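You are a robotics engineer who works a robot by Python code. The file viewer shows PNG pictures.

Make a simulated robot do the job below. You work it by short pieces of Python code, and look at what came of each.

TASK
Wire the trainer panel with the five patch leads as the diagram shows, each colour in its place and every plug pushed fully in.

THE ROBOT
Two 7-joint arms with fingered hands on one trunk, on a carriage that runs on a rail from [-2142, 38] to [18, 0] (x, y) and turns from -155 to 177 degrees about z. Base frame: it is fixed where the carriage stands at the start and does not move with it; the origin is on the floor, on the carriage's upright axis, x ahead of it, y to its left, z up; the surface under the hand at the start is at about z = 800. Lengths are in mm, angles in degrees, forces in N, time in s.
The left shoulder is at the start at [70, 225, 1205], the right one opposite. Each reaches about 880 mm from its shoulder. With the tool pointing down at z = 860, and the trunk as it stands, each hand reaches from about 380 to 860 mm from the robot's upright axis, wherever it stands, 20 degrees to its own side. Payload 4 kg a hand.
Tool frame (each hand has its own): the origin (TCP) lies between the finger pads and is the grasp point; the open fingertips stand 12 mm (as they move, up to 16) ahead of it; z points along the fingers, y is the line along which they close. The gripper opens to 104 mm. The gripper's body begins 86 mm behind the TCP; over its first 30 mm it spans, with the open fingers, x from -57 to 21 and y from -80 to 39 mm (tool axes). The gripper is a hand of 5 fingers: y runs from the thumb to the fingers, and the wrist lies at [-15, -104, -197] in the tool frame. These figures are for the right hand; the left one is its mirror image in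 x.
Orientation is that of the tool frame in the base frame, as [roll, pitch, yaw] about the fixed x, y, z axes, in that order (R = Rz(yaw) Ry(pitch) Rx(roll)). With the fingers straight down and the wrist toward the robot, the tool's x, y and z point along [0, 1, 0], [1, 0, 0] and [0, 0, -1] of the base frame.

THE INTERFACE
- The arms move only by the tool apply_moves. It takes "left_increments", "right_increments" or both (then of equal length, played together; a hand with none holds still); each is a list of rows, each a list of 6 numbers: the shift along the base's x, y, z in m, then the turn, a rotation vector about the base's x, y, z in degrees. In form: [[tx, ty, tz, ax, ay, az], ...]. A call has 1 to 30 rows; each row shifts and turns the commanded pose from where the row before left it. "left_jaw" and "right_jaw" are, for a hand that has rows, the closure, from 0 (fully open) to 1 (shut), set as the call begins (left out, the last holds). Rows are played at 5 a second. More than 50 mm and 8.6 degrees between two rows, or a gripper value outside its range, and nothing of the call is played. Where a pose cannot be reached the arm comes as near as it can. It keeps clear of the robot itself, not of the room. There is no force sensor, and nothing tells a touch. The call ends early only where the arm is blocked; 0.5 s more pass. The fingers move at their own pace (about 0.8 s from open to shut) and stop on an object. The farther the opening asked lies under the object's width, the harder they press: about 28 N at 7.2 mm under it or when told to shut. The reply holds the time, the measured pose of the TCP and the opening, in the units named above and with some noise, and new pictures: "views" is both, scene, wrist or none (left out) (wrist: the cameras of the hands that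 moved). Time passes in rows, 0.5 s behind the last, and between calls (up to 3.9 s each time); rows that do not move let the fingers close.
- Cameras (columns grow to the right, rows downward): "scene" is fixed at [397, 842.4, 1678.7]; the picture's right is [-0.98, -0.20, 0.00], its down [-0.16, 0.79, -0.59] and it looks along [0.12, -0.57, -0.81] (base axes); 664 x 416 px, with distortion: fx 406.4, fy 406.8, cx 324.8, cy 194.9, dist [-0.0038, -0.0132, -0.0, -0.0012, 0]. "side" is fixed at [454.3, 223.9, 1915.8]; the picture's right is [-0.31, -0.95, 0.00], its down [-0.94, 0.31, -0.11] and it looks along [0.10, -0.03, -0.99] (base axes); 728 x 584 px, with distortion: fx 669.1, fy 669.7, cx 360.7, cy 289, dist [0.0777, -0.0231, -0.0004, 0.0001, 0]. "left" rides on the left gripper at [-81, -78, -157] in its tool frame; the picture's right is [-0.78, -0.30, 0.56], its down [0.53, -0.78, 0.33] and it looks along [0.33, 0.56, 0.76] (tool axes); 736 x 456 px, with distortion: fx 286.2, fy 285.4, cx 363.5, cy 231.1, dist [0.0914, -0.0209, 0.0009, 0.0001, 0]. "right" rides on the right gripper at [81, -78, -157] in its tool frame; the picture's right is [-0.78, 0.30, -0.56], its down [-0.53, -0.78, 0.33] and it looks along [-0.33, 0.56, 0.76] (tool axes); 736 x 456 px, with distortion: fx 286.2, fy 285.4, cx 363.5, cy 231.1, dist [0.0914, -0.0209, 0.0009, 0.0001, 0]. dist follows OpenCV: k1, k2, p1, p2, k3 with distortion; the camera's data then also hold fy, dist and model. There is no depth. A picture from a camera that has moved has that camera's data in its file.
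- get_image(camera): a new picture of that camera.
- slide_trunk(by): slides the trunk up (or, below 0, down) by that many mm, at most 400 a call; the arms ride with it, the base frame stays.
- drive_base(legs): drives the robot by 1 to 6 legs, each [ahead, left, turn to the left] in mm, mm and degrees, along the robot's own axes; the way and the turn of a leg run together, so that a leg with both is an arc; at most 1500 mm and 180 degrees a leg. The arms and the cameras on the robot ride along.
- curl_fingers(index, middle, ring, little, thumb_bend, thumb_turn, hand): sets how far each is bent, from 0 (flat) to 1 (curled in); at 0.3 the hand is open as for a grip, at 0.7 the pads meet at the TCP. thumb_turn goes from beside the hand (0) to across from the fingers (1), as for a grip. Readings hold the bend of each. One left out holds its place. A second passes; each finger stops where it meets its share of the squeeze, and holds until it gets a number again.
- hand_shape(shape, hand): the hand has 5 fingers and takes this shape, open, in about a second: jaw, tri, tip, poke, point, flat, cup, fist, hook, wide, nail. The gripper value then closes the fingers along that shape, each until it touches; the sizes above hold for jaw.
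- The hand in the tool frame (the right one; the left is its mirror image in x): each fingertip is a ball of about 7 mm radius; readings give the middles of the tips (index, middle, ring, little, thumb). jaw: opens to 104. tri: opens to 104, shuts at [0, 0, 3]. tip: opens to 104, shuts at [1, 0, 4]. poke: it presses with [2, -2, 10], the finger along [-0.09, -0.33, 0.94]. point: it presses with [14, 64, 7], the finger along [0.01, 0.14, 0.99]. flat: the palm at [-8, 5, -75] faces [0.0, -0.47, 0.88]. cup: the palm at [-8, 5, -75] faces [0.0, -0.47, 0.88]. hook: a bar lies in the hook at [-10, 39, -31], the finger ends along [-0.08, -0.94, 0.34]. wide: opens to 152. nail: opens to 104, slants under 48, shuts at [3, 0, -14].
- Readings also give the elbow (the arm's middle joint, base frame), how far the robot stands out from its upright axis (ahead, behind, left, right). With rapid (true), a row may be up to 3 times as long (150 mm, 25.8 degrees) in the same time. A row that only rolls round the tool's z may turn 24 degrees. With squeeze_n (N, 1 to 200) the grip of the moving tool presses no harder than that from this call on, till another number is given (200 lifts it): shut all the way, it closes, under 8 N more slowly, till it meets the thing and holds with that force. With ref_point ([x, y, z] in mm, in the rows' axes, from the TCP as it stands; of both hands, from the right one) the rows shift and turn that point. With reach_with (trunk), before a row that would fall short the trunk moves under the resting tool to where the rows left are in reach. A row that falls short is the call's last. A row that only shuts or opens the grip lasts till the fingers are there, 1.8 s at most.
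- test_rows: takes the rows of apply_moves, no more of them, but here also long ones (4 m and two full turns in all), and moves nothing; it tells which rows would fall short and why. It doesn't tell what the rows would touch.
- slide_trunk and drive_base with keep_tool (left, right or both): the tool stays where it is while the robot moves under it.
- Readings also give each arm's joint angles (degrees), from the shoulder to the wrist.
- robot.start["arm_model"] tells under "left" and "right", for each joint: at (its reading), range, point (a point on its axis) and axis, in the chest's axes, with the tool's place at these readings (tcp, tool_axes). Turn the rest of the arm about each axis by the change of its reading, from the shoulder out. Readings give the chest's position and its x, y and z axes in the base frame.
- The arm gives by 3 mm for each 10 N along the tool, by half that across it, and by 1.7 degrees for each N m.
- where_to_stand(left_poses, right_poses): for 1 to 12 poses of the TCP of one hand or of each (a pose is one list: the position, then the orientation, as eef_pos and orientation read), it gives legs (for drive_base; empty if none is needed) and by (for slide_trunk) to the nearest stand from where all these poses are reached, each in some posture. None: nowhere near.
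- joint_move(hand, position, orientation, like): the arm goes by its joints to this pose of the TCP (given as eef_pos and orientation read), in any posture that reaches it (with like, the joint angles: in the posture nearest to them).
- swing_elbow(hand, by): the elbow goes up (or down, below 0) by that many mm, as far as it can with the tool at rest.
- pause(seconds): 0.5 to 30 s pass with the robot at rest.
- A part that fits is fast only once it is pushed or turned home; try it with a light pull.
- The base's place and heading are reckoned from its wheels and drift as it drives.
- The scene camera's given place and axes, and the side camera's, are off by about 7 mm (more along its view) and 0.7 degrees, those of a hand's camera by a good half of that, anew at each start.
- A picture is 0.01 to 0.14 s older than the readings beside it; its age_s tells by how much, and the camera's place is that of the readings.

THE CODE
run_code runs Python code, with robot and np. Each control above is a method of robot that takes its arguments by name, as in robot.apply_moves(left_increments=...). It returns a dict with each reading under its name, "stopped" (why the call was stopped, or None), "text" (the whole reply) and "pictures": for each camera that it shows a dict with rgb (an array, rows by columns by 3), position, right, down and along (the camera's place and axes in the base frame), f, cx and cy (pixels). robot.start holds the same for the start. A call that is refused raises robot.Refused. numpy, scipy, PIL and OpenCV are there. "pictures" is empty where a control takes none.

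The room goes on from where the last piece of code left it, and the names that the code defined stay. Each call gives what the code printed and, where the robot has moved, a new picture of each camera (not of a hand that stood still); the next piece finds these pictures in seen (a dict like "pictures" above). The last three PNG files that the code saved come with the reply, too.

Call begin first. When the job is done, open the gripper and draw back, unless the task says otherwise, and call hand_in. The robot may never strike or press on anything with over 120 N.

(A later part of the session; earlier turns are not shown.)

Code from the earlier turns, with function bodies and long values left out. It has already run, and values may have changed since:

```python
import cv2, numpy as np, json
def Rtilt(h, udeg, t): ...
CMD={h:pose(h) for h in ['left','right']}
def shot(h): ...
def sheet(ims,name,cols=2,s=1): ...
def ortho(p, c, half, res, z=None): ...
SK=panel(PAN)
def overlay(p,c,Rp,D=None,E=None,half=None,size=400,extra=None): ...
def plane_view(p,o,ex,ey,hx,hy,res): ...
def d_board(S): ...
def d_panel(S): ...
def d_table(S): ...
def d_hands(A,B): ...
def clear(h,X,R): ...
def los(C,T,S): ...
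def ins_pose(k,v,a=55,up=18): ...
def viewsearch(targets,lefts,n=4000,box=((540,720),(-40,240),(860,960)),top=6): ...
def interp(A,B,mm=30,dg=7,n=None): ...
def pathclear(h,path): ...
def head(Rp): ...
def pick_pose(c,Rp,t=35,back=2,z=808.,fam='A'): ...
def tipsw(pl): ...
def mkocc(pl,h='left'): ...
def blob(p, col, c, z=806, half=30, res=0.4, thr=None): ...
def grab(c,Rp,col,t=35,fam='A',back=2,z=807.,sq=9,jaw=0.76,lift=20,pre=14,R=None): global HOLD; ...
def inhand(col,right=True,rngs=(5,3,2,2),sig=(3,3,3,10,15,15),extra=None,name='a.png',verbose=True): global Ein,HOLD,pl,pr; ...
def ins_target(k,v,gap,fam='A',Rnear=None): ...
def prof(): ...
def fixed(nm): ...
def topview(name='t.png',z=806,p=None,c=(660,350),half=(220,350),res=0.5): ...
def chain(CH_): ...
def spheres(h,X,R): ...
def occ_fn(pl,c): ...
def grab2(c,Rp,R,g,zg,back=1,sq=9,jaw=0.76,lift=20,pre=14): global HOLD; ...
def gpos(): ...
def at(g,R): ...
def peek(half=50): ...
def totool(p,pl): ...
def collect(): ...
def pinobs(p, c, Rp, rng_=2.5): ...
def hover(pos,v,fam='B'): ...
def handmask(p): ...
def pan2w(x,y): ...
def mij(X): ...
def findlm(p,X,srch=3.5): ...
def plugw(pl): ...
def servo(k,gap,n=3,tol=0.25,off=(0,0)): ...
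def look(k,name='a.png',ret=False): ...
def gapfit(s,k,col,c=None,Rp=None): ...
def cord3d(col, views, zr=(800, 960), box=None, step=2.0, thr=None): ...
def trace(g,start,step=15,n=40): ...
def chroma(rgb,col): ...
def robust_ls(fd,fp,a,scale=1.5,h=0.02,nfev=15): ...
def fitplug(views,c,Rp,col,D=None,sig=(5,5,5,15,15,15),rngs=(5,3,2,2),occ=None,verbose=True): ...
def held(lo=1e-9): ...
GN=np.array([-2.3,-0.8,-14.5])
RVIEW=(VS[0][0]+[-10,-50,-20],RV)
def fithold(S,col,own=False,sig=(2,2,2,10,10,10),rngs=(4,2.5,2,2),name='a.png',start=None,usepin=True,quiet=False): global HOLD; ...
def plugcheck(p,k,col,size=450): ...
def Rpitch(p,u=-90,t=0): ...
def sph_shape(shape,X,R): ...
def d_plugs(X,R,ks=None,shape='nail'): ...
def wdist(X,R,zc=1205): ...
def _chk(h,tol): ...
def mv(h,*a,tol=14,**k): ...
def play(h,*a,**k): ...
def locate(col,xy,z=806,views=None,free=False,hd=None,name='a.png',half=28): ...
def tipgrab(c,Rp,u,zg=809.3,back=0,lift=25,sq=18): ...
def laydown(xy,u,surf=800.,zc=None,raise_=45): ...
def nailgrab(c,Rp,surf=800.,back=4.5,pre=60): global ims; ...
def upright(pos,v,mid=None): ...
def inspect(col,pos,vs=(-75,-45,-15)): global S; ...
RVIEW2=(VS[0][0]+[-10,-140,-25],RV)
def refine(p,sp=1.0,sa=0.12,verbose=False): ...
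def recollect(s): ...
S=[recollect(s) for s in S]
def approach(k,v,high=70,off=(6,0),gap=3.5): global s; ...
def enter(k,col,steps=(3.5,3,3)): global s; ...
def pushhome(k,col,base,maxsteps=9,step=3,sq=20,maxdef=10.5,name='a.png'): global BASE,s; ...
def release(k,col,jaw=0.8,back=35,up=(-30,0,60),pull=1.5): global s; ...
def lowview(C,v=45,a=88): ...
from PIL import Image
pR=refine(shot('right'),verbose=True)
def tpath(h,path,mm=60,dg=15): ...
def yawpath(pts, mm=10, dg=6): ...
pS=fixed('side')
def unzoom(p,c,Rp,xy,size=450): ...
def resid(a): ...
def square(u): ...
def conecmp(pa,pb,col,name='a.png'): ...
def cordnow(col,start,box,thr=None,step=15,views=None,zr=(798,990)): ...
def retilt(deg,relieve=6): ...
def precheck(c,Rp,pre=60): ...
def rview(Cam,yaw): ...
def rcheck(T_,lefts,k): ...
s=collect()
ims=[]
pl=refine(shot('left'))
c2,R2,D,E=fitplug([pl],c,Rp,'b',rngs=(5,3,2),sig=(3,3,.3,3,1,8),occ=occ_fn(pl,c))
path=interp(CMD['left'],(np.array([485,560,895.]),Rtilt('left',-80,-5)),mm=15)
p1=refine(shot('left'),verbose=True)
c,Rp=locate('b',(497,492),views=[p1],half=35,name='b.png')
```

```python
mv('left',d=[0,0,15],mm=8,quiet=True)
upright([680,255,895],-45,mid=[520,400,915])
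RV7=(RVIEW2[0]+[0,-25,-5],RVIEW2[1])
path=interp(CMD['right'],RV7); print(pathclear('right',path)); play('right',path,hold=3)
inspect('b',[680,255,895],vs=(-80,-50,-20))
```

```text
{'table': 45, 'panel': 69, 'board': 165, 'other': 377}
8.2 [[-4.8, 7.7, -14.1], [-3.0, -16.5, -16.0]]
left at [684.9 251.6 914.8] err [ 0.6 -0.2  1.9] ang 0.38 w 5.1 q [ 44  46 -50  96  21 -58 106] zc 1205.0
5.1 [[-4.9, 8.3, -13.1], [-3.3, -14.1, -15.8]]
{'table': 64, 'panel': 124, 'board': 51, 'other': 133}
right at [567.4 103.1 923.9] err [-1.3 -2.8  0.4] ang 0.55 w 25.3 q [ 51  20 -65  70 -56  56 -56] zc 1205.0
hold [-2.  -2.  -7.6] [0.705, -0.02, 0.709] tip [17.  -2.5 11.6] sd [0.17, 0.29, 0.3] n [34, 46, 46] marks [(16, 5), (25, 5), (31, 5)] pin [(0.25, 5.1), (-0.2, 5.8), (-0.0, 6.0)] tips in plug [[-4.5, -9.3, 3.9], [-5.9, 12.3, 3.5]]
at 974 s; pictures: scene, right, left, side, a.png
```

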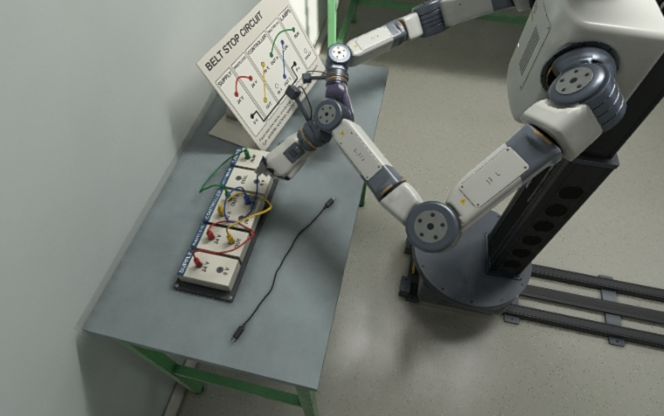

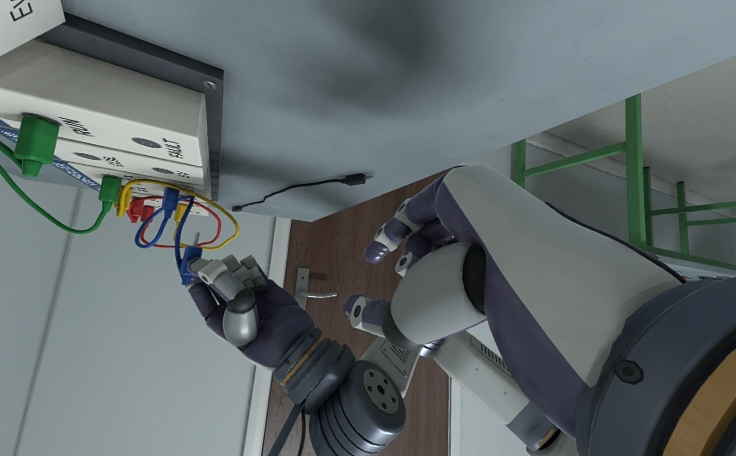

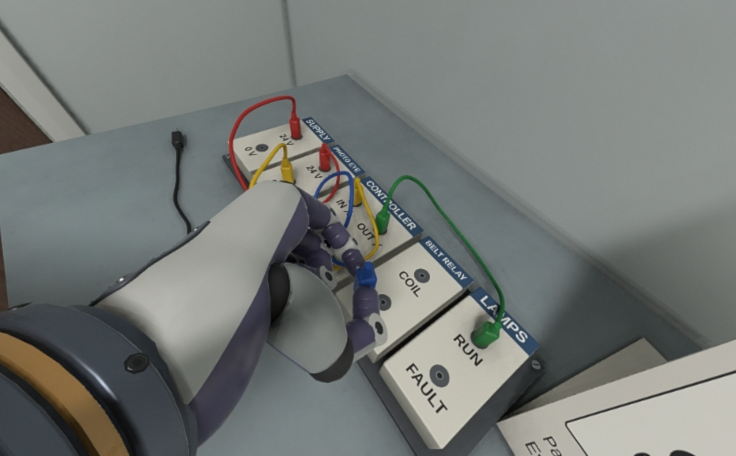

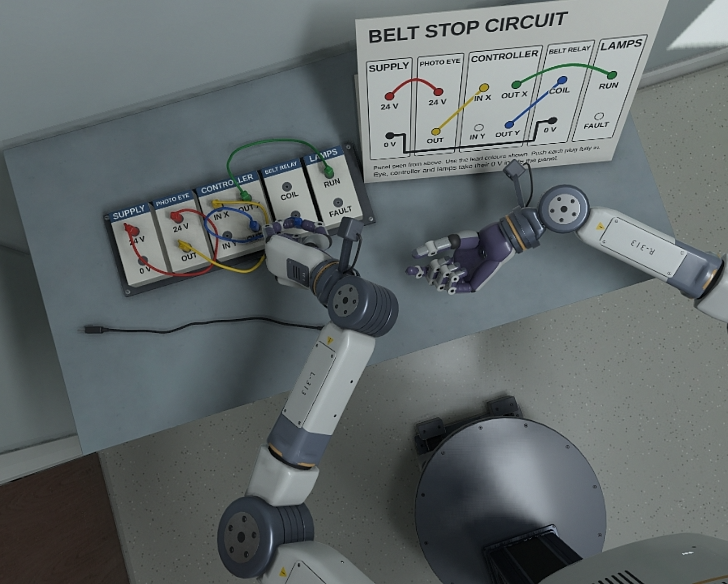

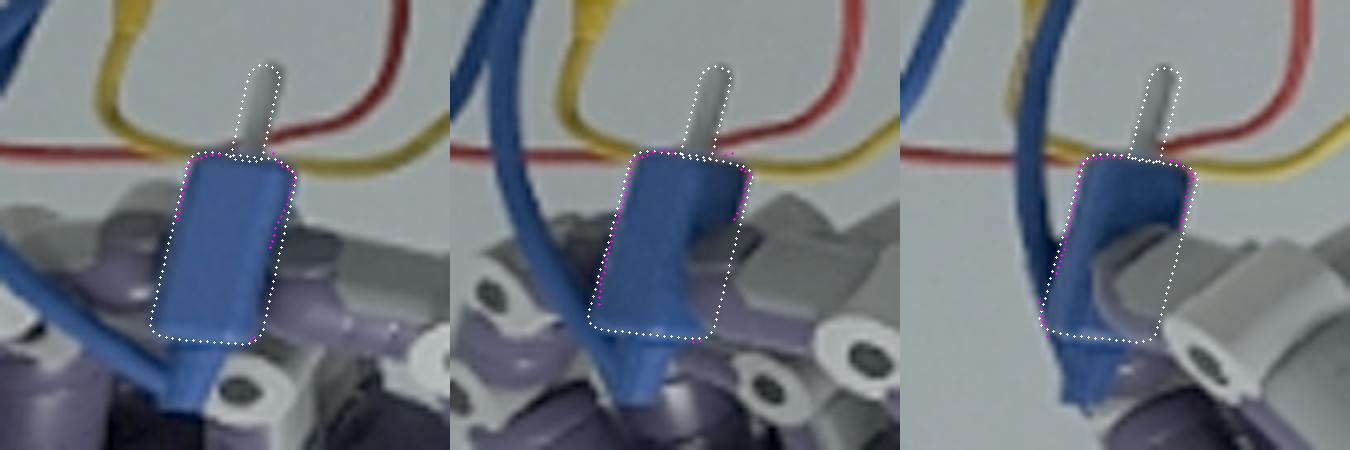

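```python
for v in (-15,-5,0,5,10):
    T_=hover(SK['COIL']+[0,0,-14],v); d=d_plugs(*T_); print(v,{a:b for a,b in d.items() if b<40},wdist(*T_),clear('left',*T_))
RV8=rview([640,-112,915],-4); rcheck(RV8,[hover(SK['COIL']+[0,0,-14],v) for v in (0,5)],'COIL')
```

```text
-15 {'OUTY': 7, 'OUTX': 3, 'RUN': 29} 575 {'table': 42, 'panel': 0, 'board': 93, 'other': 31}
-5 {'OUTY': 16, 'OUTX': 9, 'RUN': 25} 589 {'table': 42, 'panel': 0, 'board': 91, 'other': 12}
0 {'OUTY': 19, 'OUTX': 13, 'RUN': 23} 599 {'table': 42, 'panel': 0, 'board': 89, 'other': 8}
5 {'OUTY': 19, 'OUTX': 16, 'RUN': 21} 609 {'table': 42, 'panel': 0, 'board': 87, 'other': 8}
10 {'OUTY': 18, 'OUTX': 20, 'RUN': 18} 621 {'table': 42, 'panel': 0, 'board': 85, 'other': 12}
[563.  65. 918.] board 52 table 58 panel 141 other [43, 39] uv [113. 196.] dist 394 los board 44
at 974 s; pictures: none, as the robot has not moved
```

```python
RV8=rview([640,-120,912],-4); path=interp(CMD['right'],RV8,mm=15); print(pathclear('right',path)); play('right',path,hold=1)
approach('COIL',3,high=55,off=(0,-8)); conecmp(S[-1]['pl'],s['pl'],'b',name='b.png')
```

```text
{'table': 55, 'panel': 128, 'board': 48, 'other': 104}
right at [565.   56.3 914.3] err [ 1.5 -0.4 -0.3] ang 0.21 w 25.3 q [ 48  27 -65  76 -54  53 -57] zc 1206.0
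{'table': 118, 'panel': 76, 'board': 100, 'other': 91} {'table': 63, 'panel': 21, 'board': 93, 'other': 58} {'OUTY': 19, 'P24': 123, 'S24': 196, 'OUTX': 15, 'RUN': 21, 'POUT': 124, 'INX': 57}
left at [767.2 257.8 871.6] err [-0.   0.7  2.6] ang 0.56 w 3.8 q [ 53  15 -54  58  -8 -83 144] el [ 345  301 1017] zc 1206.5
  tip-socket [1.19, 0.26, 9.89] axis [0.006, -0.004] marks 21
  tip-socket [-0.6, -0.15, 3.56] axis [0.005, -0.004] marks 20
  tip-socket [-0.3, -0.05, 3.17] axis [0.006, -0.004] marks 20
  model tip [-0.3, -0.05, 3.16] right pin off (np.float64(0.55), [0.95, -0.31, 0.01]) w 3.8 [[-2.8, 7.7, -12.9], [-3.3, -13.9, -14.8]] (20, 1)
mm per px 0.6666895548320467
at 984 s; pictures: scene, right, left, side, a.png, b.png
```

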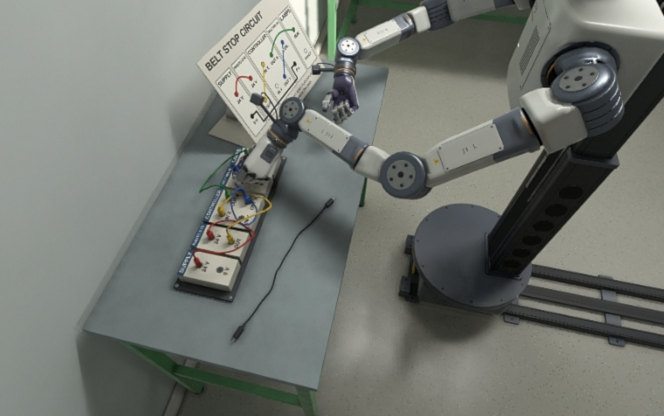

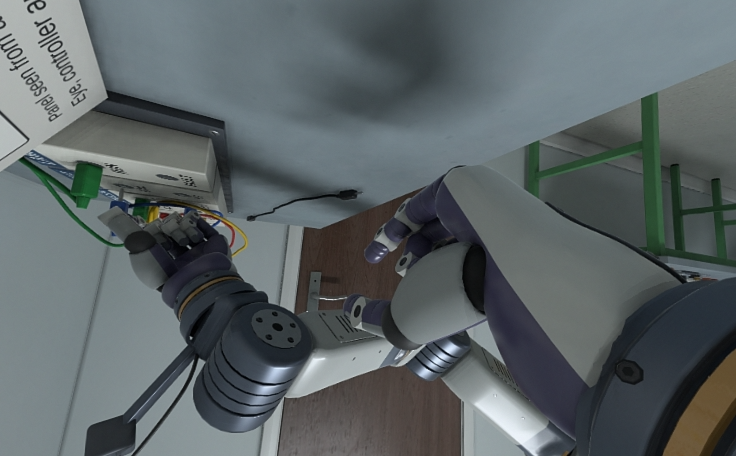

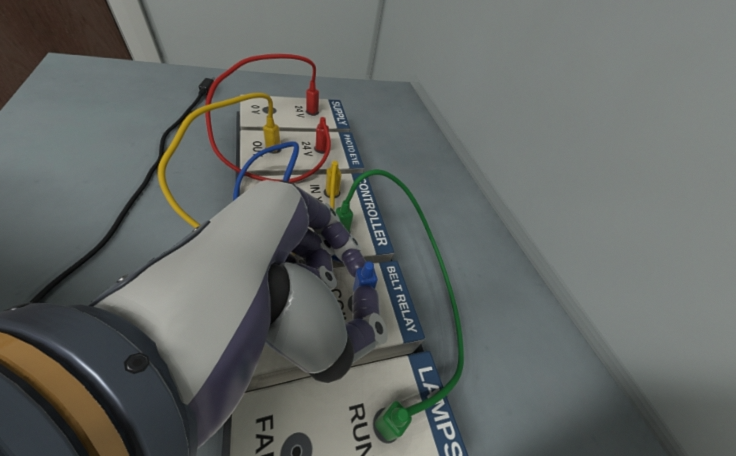

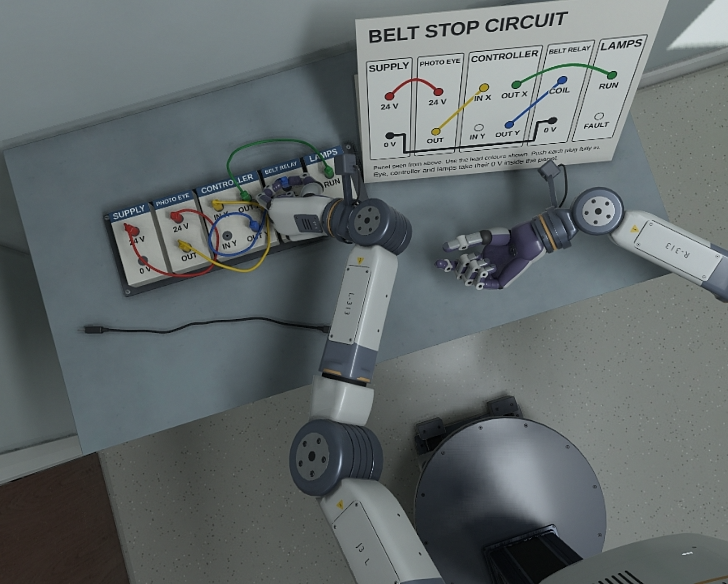

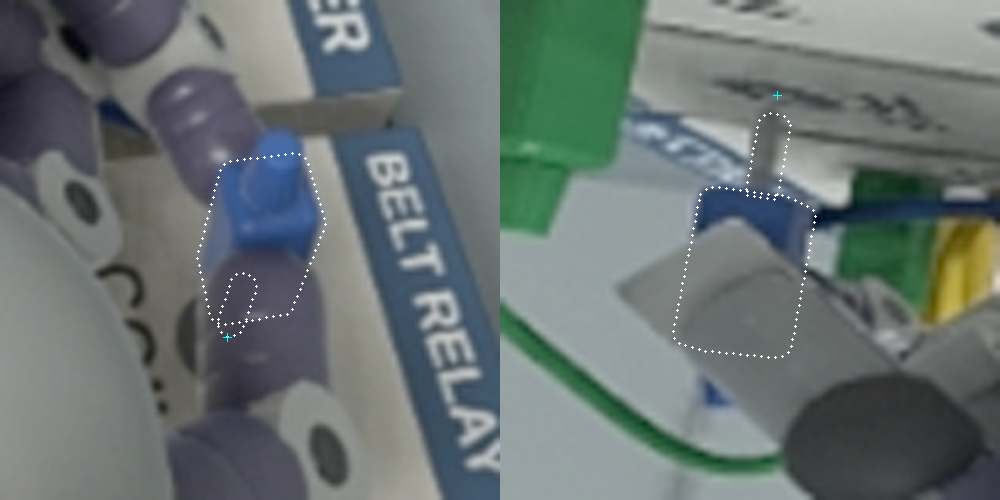

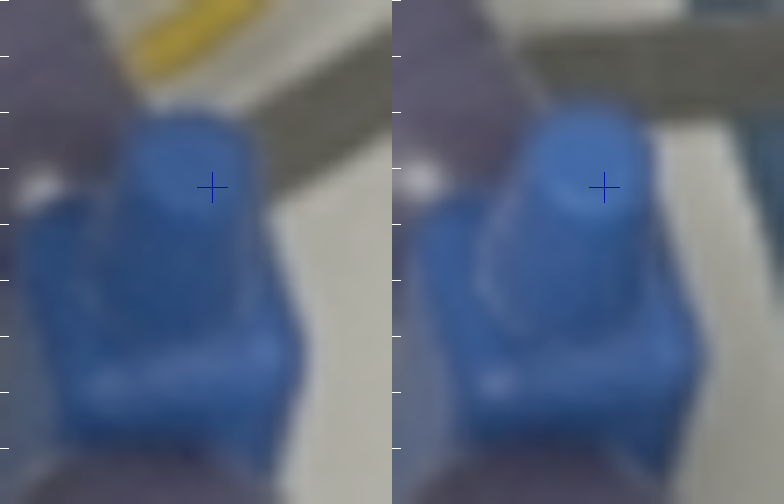

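```python
base=s['pl']['X'][2]-CMD['left'][0][2]; print('base',base)
g=enter('COIL','b')
```

```text
base 2.6347232789576083
  model tip [-0.21, 0.06, -0.22] right pin off (np.float64(0.85), [0.95, -0.31, 0.01]) w 3.8 [[-2.8, 7.7, -12.9], [-3.3, -13.9, -14.8]] (20, 2)
    gap 13.8 foot xy [0.3 0.1] axis [0.02, -0.0] slip [ 0.4 -0.   0. ] X-cmd [0.1 0.2 2.8] n 18
  model tip [-0.32, -0.43, -3.11] right pin off (np.float64(0.05), [0.95, -0.31, 0.01]) w 3.0 [[-4.2, 7.7, -12.3], [-3.3, -13.9, -14.8]] (20, 1)
    gap 10.7 foot xy [ 0.1 -0.2] axis [-0.0, 0.01] slip [ 0.6 -0.  -0.2] X-cmd [-0.2 -0.3  2.9] n 22
  model tip [0.56, 1.1, -4.2] right pin off (np.float64(-1.15), [0.95, -0.31, 0.01]) w 2.6 [[-2.7, 7.9, -11.6], [-3.5, -13.8, -13.5]] (20, 1)
    gap 9.6 foot xy [0.9 1.2] axis [0.0, 0.01] slip [ 0.5 -0.  -0.2] X-cmd [0.5 1.  4.8] n 22
at 989 s; pictures: scene, left, side, a.png
```

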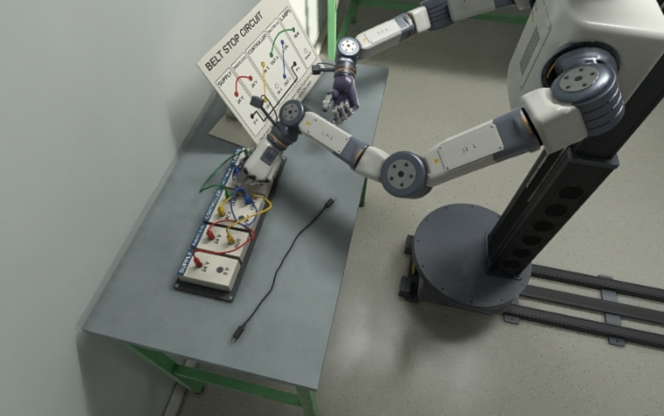

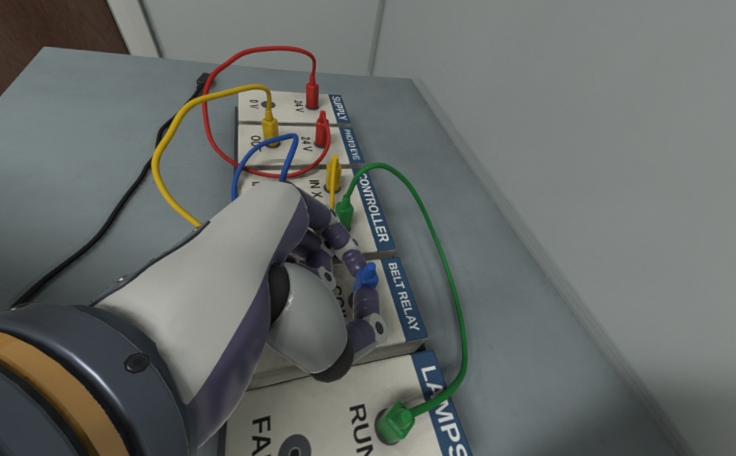

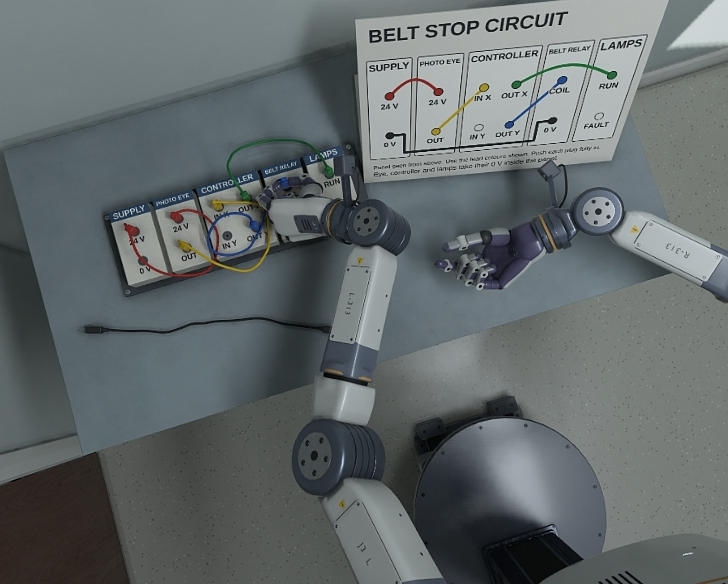

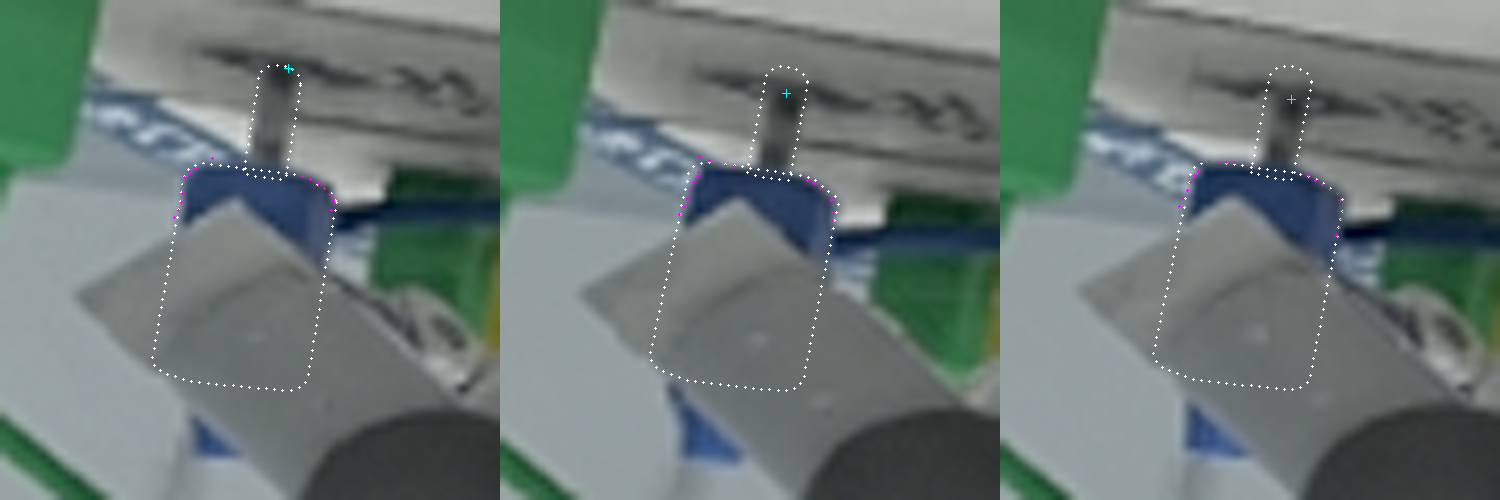

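```python
mv('left',d=[-0.3,-0.5,0],hold=1,quiet=True); retilt(2,relieve=0)
g=pushhome('COIL','b',base=2.7)
```

```text
gap 7.0 foot xy [0.1 0.5] axis [-0.02, 0.01] slip [ 0.1 -0.   0. ] X-cmd [0.5 0.7 4.9] n 19
    gap 5.7 foot xy [0.4 0.5] axis [-0.0, 0.01] slip [ 0.1 -0.  -0.2] X-cmd [0.6 0.7 6.9] n 23
    gap 5.2 foot xy [0.2 0.2] axis [-0.01, 0.01] slip [-0.1  0.   0.2] X-cmd [0.7 0.4 9. ] n 21
    gap 4.5 foot xy [0.2 0.4] axis [-0.01, 0.01] slip [0.1 0.  0.5] X-cmd [ 0.6  0.7 11. ] n 21
    gap 0.1 foot xy [0.4 0.4] axis [-0.02, 0.01] slip [ 0.4 -0.   0.1] X-cmd [ 0.5  0.7 10.1] n 22
    gap 0.2 foot xy [0.3 0.3] axis [-0.01, 0.01] slip [ 0.3 -0.   0.2] X-cmd [ 0.5  0.6 12. ] n 22
tips [[-3.7, 7.3, -10.4], [8.6, -2.3, -59.1], [24.8, -4.0, -65.3], [37.5, -5.7, -70.9], [-3.2, -14.0, -14.5]] 21.7
at 999 s; pictures: scene, left, side, a.png
```

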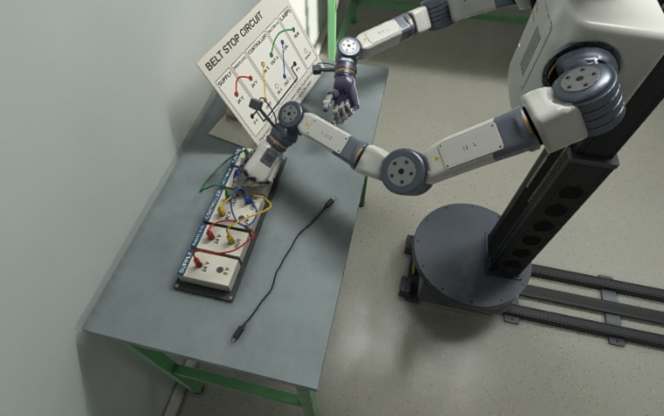

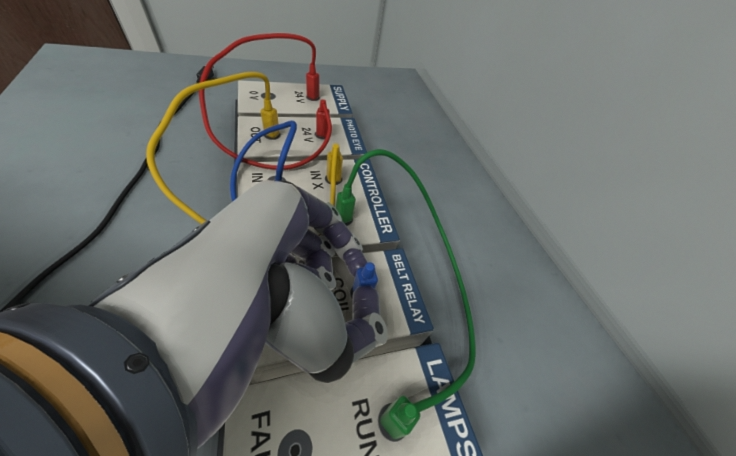

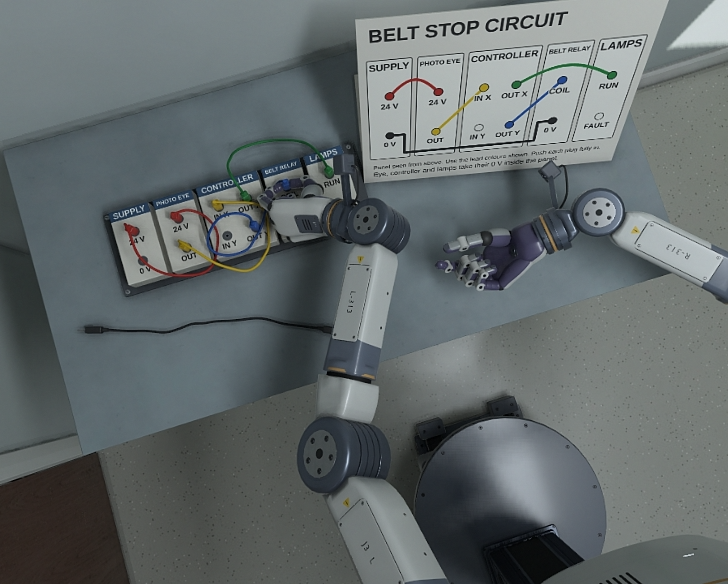

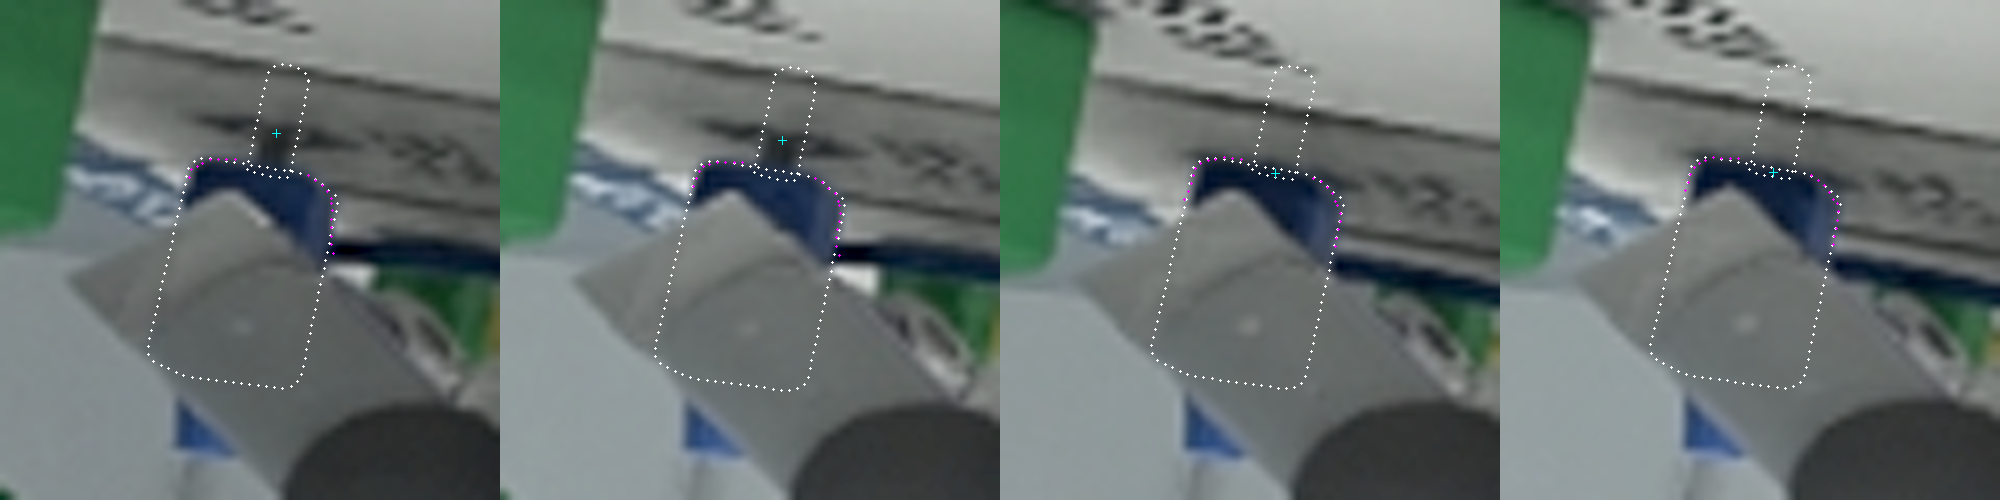

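```python
im=release('COIL','b',jaw=0.8,back=40,up=(-35,0,60))
Image.fromarray(shot('left')['rgb']).save('a.png')
```

```text
gap 0.1 foot xy [0.1 0.4] axis [-0.03, 0.01] slip [ 0.2 -0.  -0.4] X-cmd [0.4 0.6 1.7] n 24
at 1007 s; pictures: scene, left, side, a.png
```

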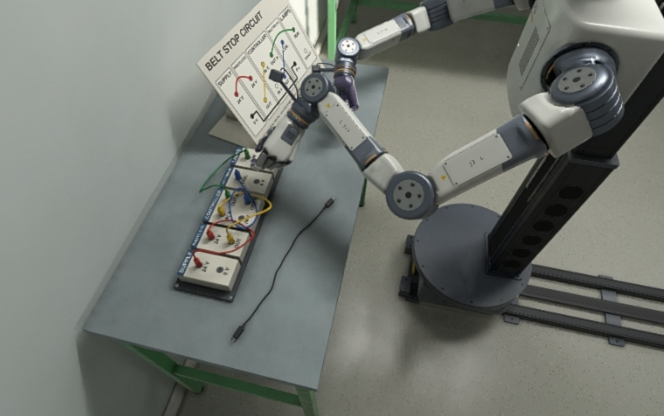

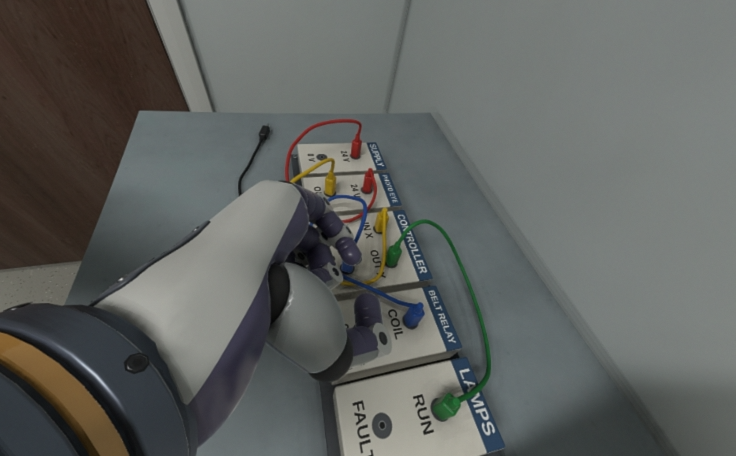

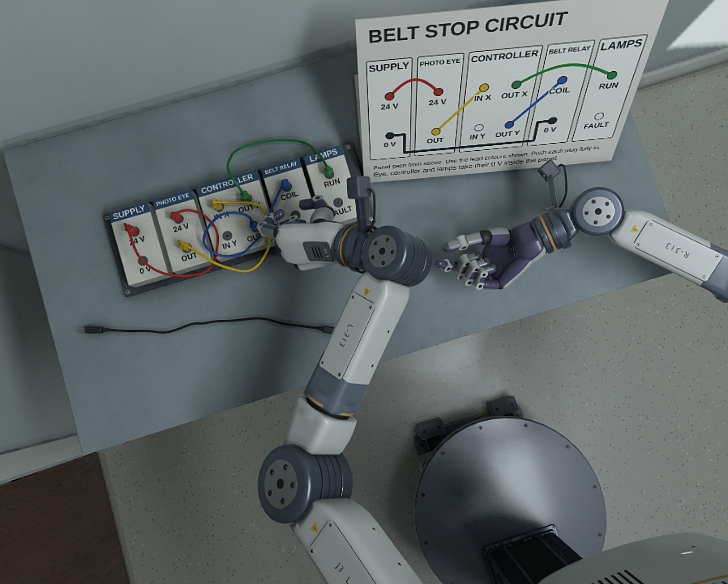

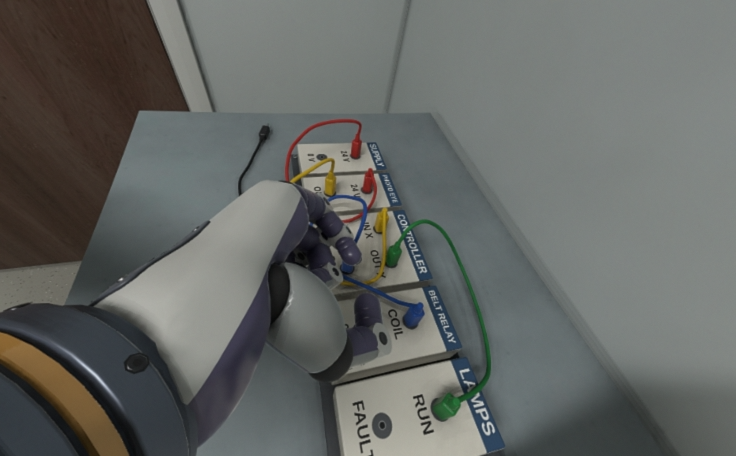

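```python
A=CMD['left']; B=(np.array([600,400,985.]),Rtilt('left',-65,20)); C=(np.array([590,700,905.]),Rtilt('left',-100,0))
path=interp(A,B,mm=25)+interp(B,C,mm=30); print(pathclear('left',path)); play('left',path,hold=3)
path=interp(CMD['right'],RVIEW); print(pathclear('right',path)); play('right',path,hold=3)
p1=refine(shot('left'),verbose=True); pR=refine(shot('right'),verbose=True)
im,X=ortho(p1,[640,590,804],(90,110),0.25); Image.fromarray(np.clip(255*(im/255.)**0.7,0,255).astype(np.uint8)).save('b.png')
im,X=ortho(p1,[643,630,806],25,2.5); print(im.mean(2).astype(int)[::2,::2])
pS=fixed('side')
g=cord3d('r',[p1,pR,pS],box=((640,800),(440,560)),zr=(845,950),step=1.5,thr=15); print(len(g))
for x in range(660,780,12):
    m=(np.abs(g[:,0]-x)<2)&(g[:,1]>460)
    if m.any(): print(np.median(g[m],0).round(),g[m].std(0).round())
```

```text
{'table': 112, 'panel': 99, 'board': 157, 'other': 120}
NOT PLAYED left hand would fall short: row 22 (row 22: the arm is stretched; short by 10.0 mm and 1.0 degrees; the last pose is in reach with the trunk moved by -100.0 mm; with reach_with the robot looks for a place from which the rows are in reach)
left fingertips at the last pose, as now bent (base frame): [[608.0, 697.0, 921.0], [588.0, 710.0, 954.0], [588.0, 728.0, 962.0], [589.0, 740.0, 968.0], [571.0, 
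Traceback (most recent call last):
  File "code151", line 3, in <module>
    path=interp(A,B,mm=25)+interp(B,C,mm=30); print(pathclear('left',path)); play('left',path,hold=3)
                                                                             ~~~~^^^^^^^^^^^^^^^^^^^^
  File "code63", line 9, in play
    _play(h,*a,**k); _chk(h,10)
    ~~~~~^^^^^^^^^^
  File "code18", line 9, in play
    if not t.startswith('every row'): print('NOT PLAYED',t[:400]); raise RuntimeError('reach')
                                                                   ^^^^^^^^^^^^^^^^^^^^^^^^^^^
RuntimeError: reach
at 1007 s; pictures: scene, side
```

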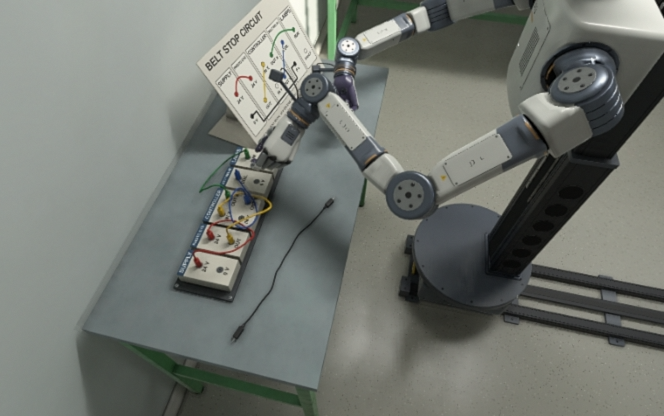

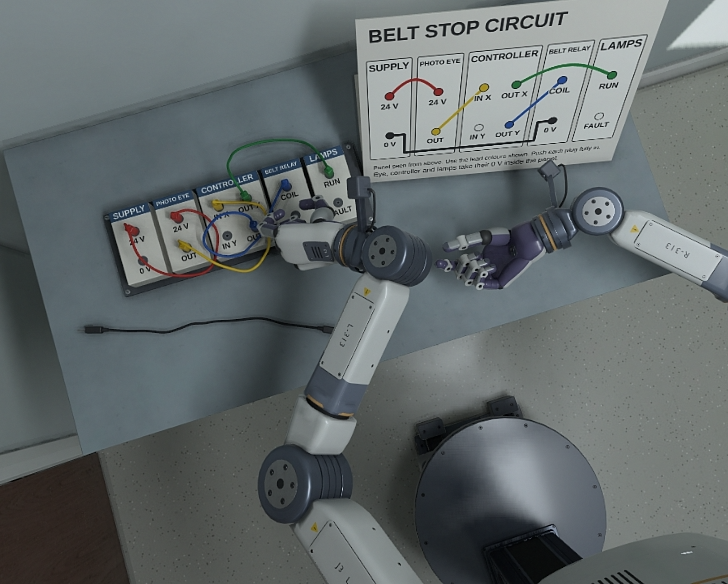

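```python
A=CMD['left']; B=(np.array([600,400,985.]),Rtilt('left',-65,20)); C=(np.array([600,685,905.]),Rtilt('left',-80,-8))
print(wdist(*C))
path=interp(A,B,mm=25)+interp(B,C,mm=30); print(pathclear('left',path)); play('left',path,hold=3)
path=interp(CMD['right'],RVIEW); print(pathclear('right',path)); play('right',path,hold=3)
p1=refine(shot('left'),verbose=True); pR=refine(shot('right'),verbose=True)
im,X=ortho(p1,[640,590,804],(90,110),0.25); Image.fromarray(np.clip(255*(im/255.)**0.7,0,255).astype(np.uint8)).save('b.png')
im,X=ortho(p1,[643,630,806],25,2.5); print(im.mean(2).astype(int)[::2,::2])
pS=fixed('side')
g=cord3d('r',[p1,pR,pS],box=((640,800),(440,560)),zr=(845,950),step=1.5,thr=15); print(len(g))
for x in range(660,780,12):
    m=(np.abs(g[:,0]-x)<2)&(g[:,1]>460)
    if m.any(): print(np.median(g[m],0).round(),g[m].std(0).round())
```

```text
616
{'table': 111, 'panel': 99, 'board': 157, 'other': 120}
left at [601.  685.4 906.8] err [1.  0.4 1.8] ang 0.31 w 22.0 q [ 54  64 -46  49  72 -51 -13] zc 1203.6
{'table': 59, 'panel': 108, 'board': 54, 'other': 337}
right at [570.3 219.7 934.8] err [ 1.6 -1.2  1.3] ang 0.43 w 25.3 q [ 55   4 -69  59 -59  50 -53] zc 1203.6
refine left 1 socks 5 all; X [601.3 684.6 908.2] X-cmd [ 1.3 -0.4  3.2] d [0.06, -0.86, 0.13, -0.02, -0.0, -0.0] rms px 0.05
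refine right 1 socks 6 all; X [571.  218.8 934.6] X-cmd [ 2.3 -2.1  1.1] d [1.01, -0.43, -1.11, 0.01, -0.03, 0.09] rms px 0.08
[[103 103 102 102 101 102 104 103 101 102 102]
 [102 101  99  98 100 100 102 100 102 103 102]
 [101  99  96  99  98  97  98 101  99 101 104]
 [ 97  89  89  85  86  91  93  94  96  99 101]
 [ 81  83  62  33  32  58  83  85  92  97  99]
 [ 89  77  43  34  33  34  33  30  81  89  95]
 [ 98  92  79  24  25  33  34  36  29  70  85]
 [ 99  98  90  78  68  52  26  31  23  34  28]
 [100  97  96  90  86  82  73  73  71  66  71]
 [100  99  98  97  96  94  93  92  92  94  97]
 [ 99 100 101 100 100  98  98  95  97 100  99]]
509
[768. 515. 850.] [1. 3. 4.]
at 1014 s; pictures: scene, right, left, side, b.png
```

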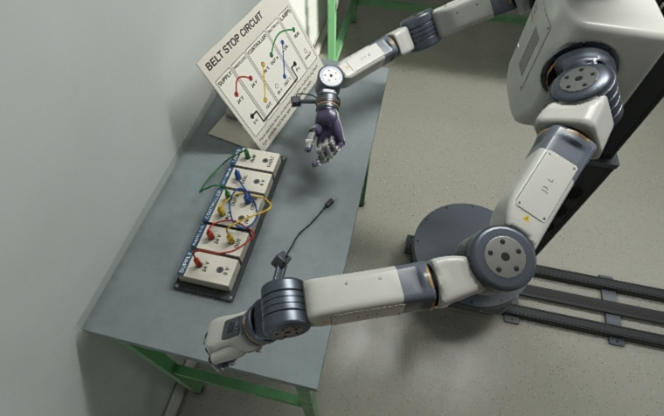

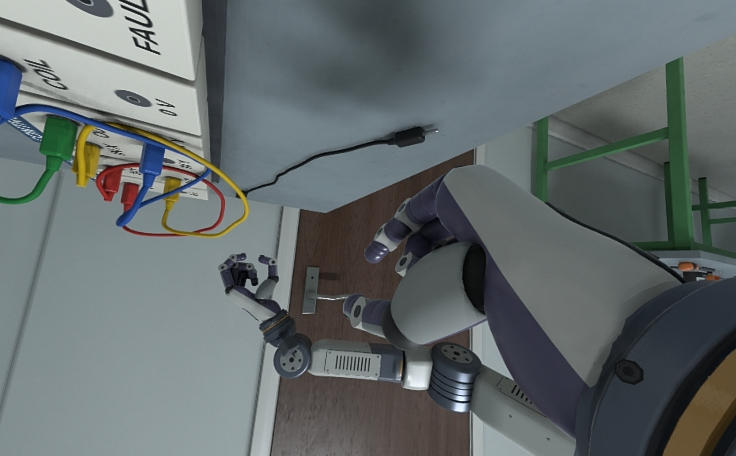

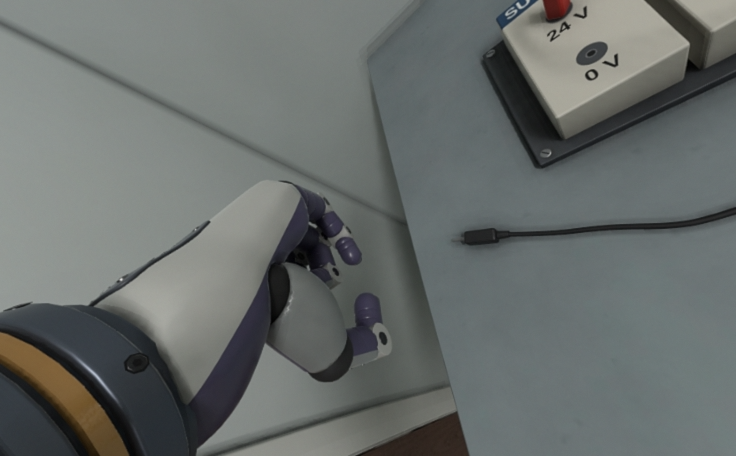

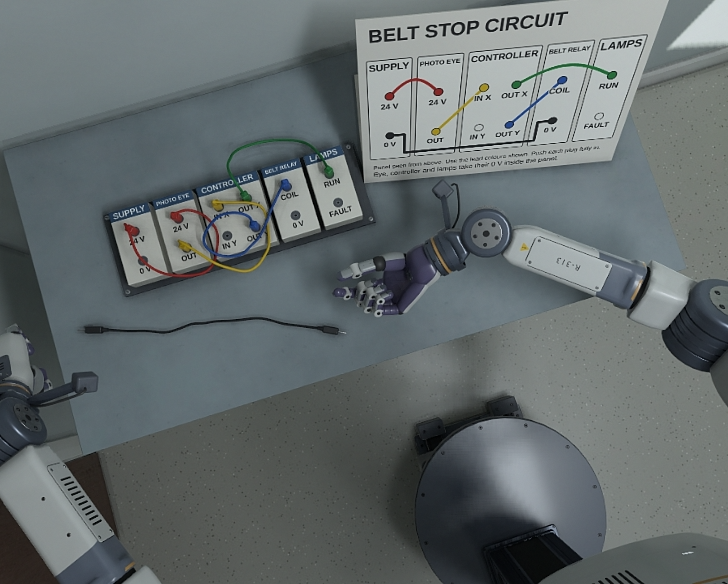

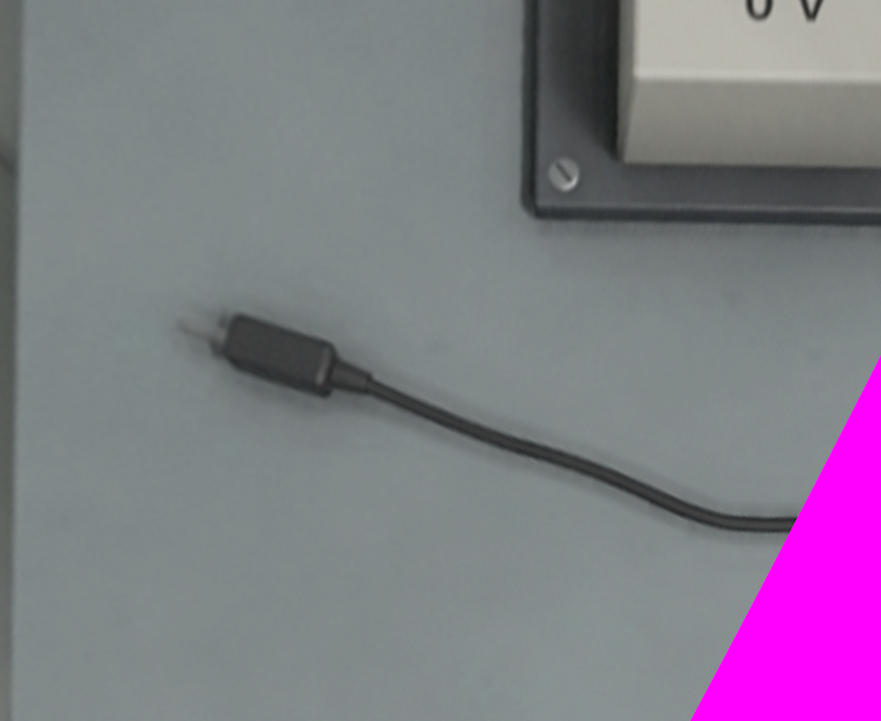

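```python
c,Rp=locate('k',(642,631),views=[p1],half=30,name='b.png')
if precheck(c,Rp) and np.linalg.norm(c[:2]-[642,631])<5 and 55<head(Rp)<85:
    play('left',interp(CMD['left'],(np.array([600,670,900.]),Rtilt('left',-95,-25))),hold=0,quiet=True)
    nailgrab(c,Rp,surf=799.6); sheet(ims,'a.png',1,5)
```

```text
k c [640.2 628.9 806. ] head 72.3 pitch 0.0 roll -5.1 n [70] bias 0.00
{'table': 1, 'panel': 21, 'board': 405, 'other': 241} every row is in reach
left fingertips at the last pose, as now bent (base frame): [[659.0, 625.0, 811.0], [632.0, 614.0, 840.0], [631.0, 620.0, 858.0], [630.0, 622.0, 872.0], [623.0, 635.0, 811.0]]
{'table': 58, 'panel': 50, 'board': 414, 'other': 241} {'table': 1, 'panel': 21, 'board': 405, 'other': 251}
left at [645.9 641.5 861.4] err [1.2 0.8 3. ] ang 0.48 w 23.7 q [ 43  62 -54  67  22 -30   0] zc 1203.7
pose error [0.6 0.7 2.7] socks 0
down   23.7 [-1.8, 19.3, -13.5] [-3.4, -19.7, -14.5]
  z short by 0.7
closed 8.1 [-3.9, 9.9, -14.5] [-2.6, -12.5, -16.1]
lifted 8.1 [-3.9, 9.9, -14.5] [-2.6, -12.5, -16.1]
held 22.5
8.1 [[-3.9, 9.9, -14.5], [-2.6, -12.5, -16.1]]
at 1023 s; pictures: scene, left, side, b.png, a.png
```

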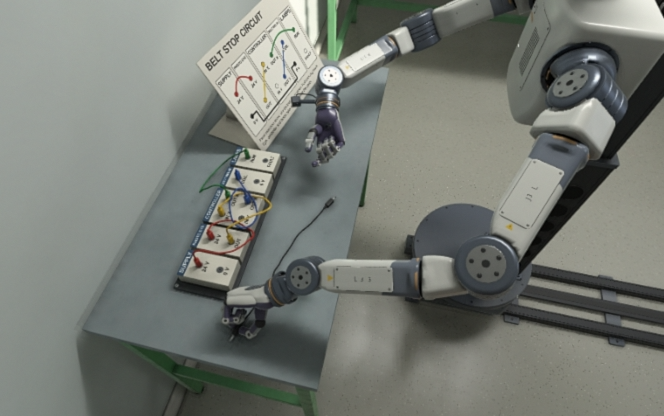

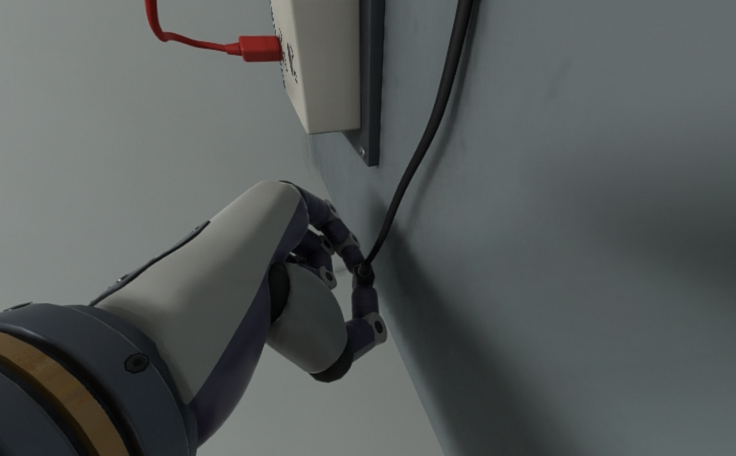

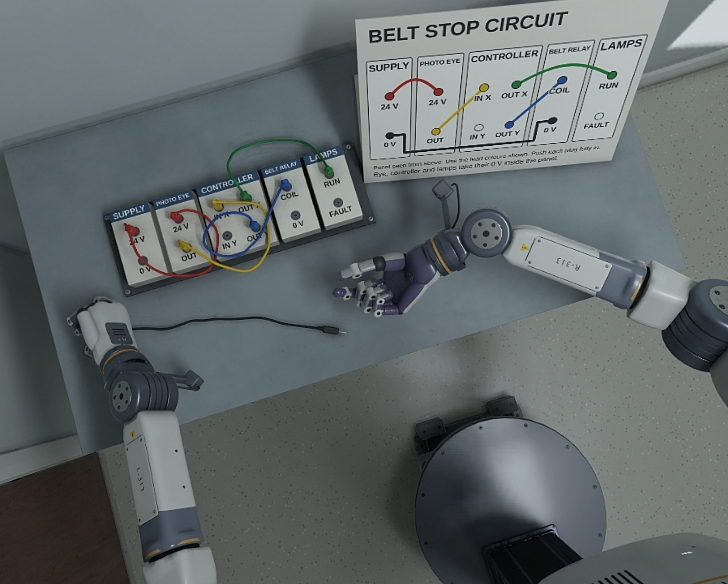

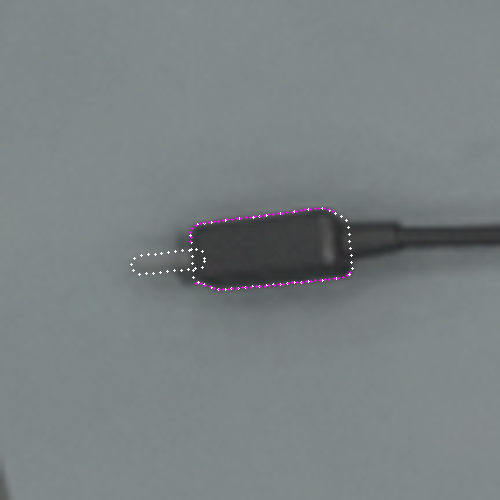

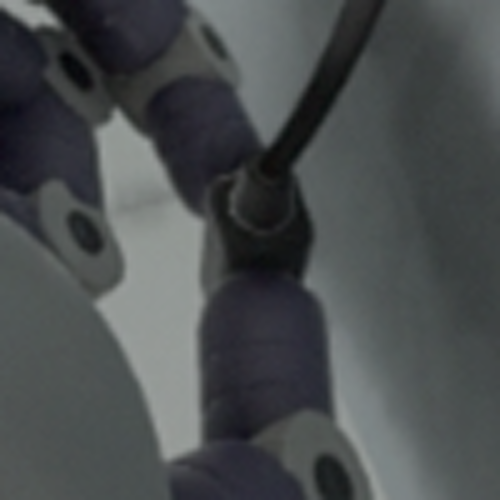

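```python
mv('left',d=[-8,0,20],mm=8,quiet=True)
upright([640,575,885],-45,mid=[625,600,895])
RV9=rview([590,185,912],0); rcheck(RV9,[hover(SK['S0']+[0,0,-14],v) for v in (-45,-30,-15)],'S0')
path=interp(CMD['right'],RV9,mm=20); print(pathclear('right',path)); play('right',path,hold=3)
inspect('k',[640,575,885],vs=(-75,-45,-15))
for v in (-60,-45,-30,-15,0):
    T_=hover(SK['S0']+[0,0,-14],v); d=d_plugs(*T_); print(v,{a:b for a,b in d.items() if b<40},wdist(*T_))
```

```text
{'table': 44, 'panel': 42, 'board': 404, 'other': 220}
8.1 [[-3.9, 9.9, -14.5], [-2.6, -12.5, -16.1]]
left at [645.  575.1 906.1] err [0.9 3.1 2.2] ang 0.73 w 8.1 q [ 31  66 -31  67  77 -32  47] zc 1205.6
8.1 [[-3.9, 9.9, -14.5], [-2.6, -12.5, -16.1]]
[501. 356. 915.] board 162 table 55 panel 81 other [128, 88, 58] uv [ 42. 180.] dist 359 los board 187
{'table': 55, 'panel': 70, 'board': 94, 'other': 204}
right at [503.1 354.7 914.7] err [ 1.8 -1.2  0.1] ang 0.48 w 25.3 q [ 57 -12 -83  49 -50  35 -56] zc 1205.9
hold [ -2.1  -0.8 -10. ] [0.74, -0.008, 0.672] tip [17.9 -1.   8.1] sd [0.2, 0.34, 0.29] n [30, 30, 39] marks [(24, 1), (18, 1), (7, 1)] pin [(-0.1, 3.8), None, (-0.1, 4.0)] tips in plug [[-3.9, -10.9, 1.0], [-3.4, 12.2, 3.3]]
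-60 {'S24': 15} 650
-45 {'S24': 24} 615
-30 {'S24': 32, 'POUT': 35} 589
-15 {'S24': 36, 'POUT': 28} 578
0 {'POUT': 22} 581
at 1038 s; pictures: scene, right, left, side, a.png
```

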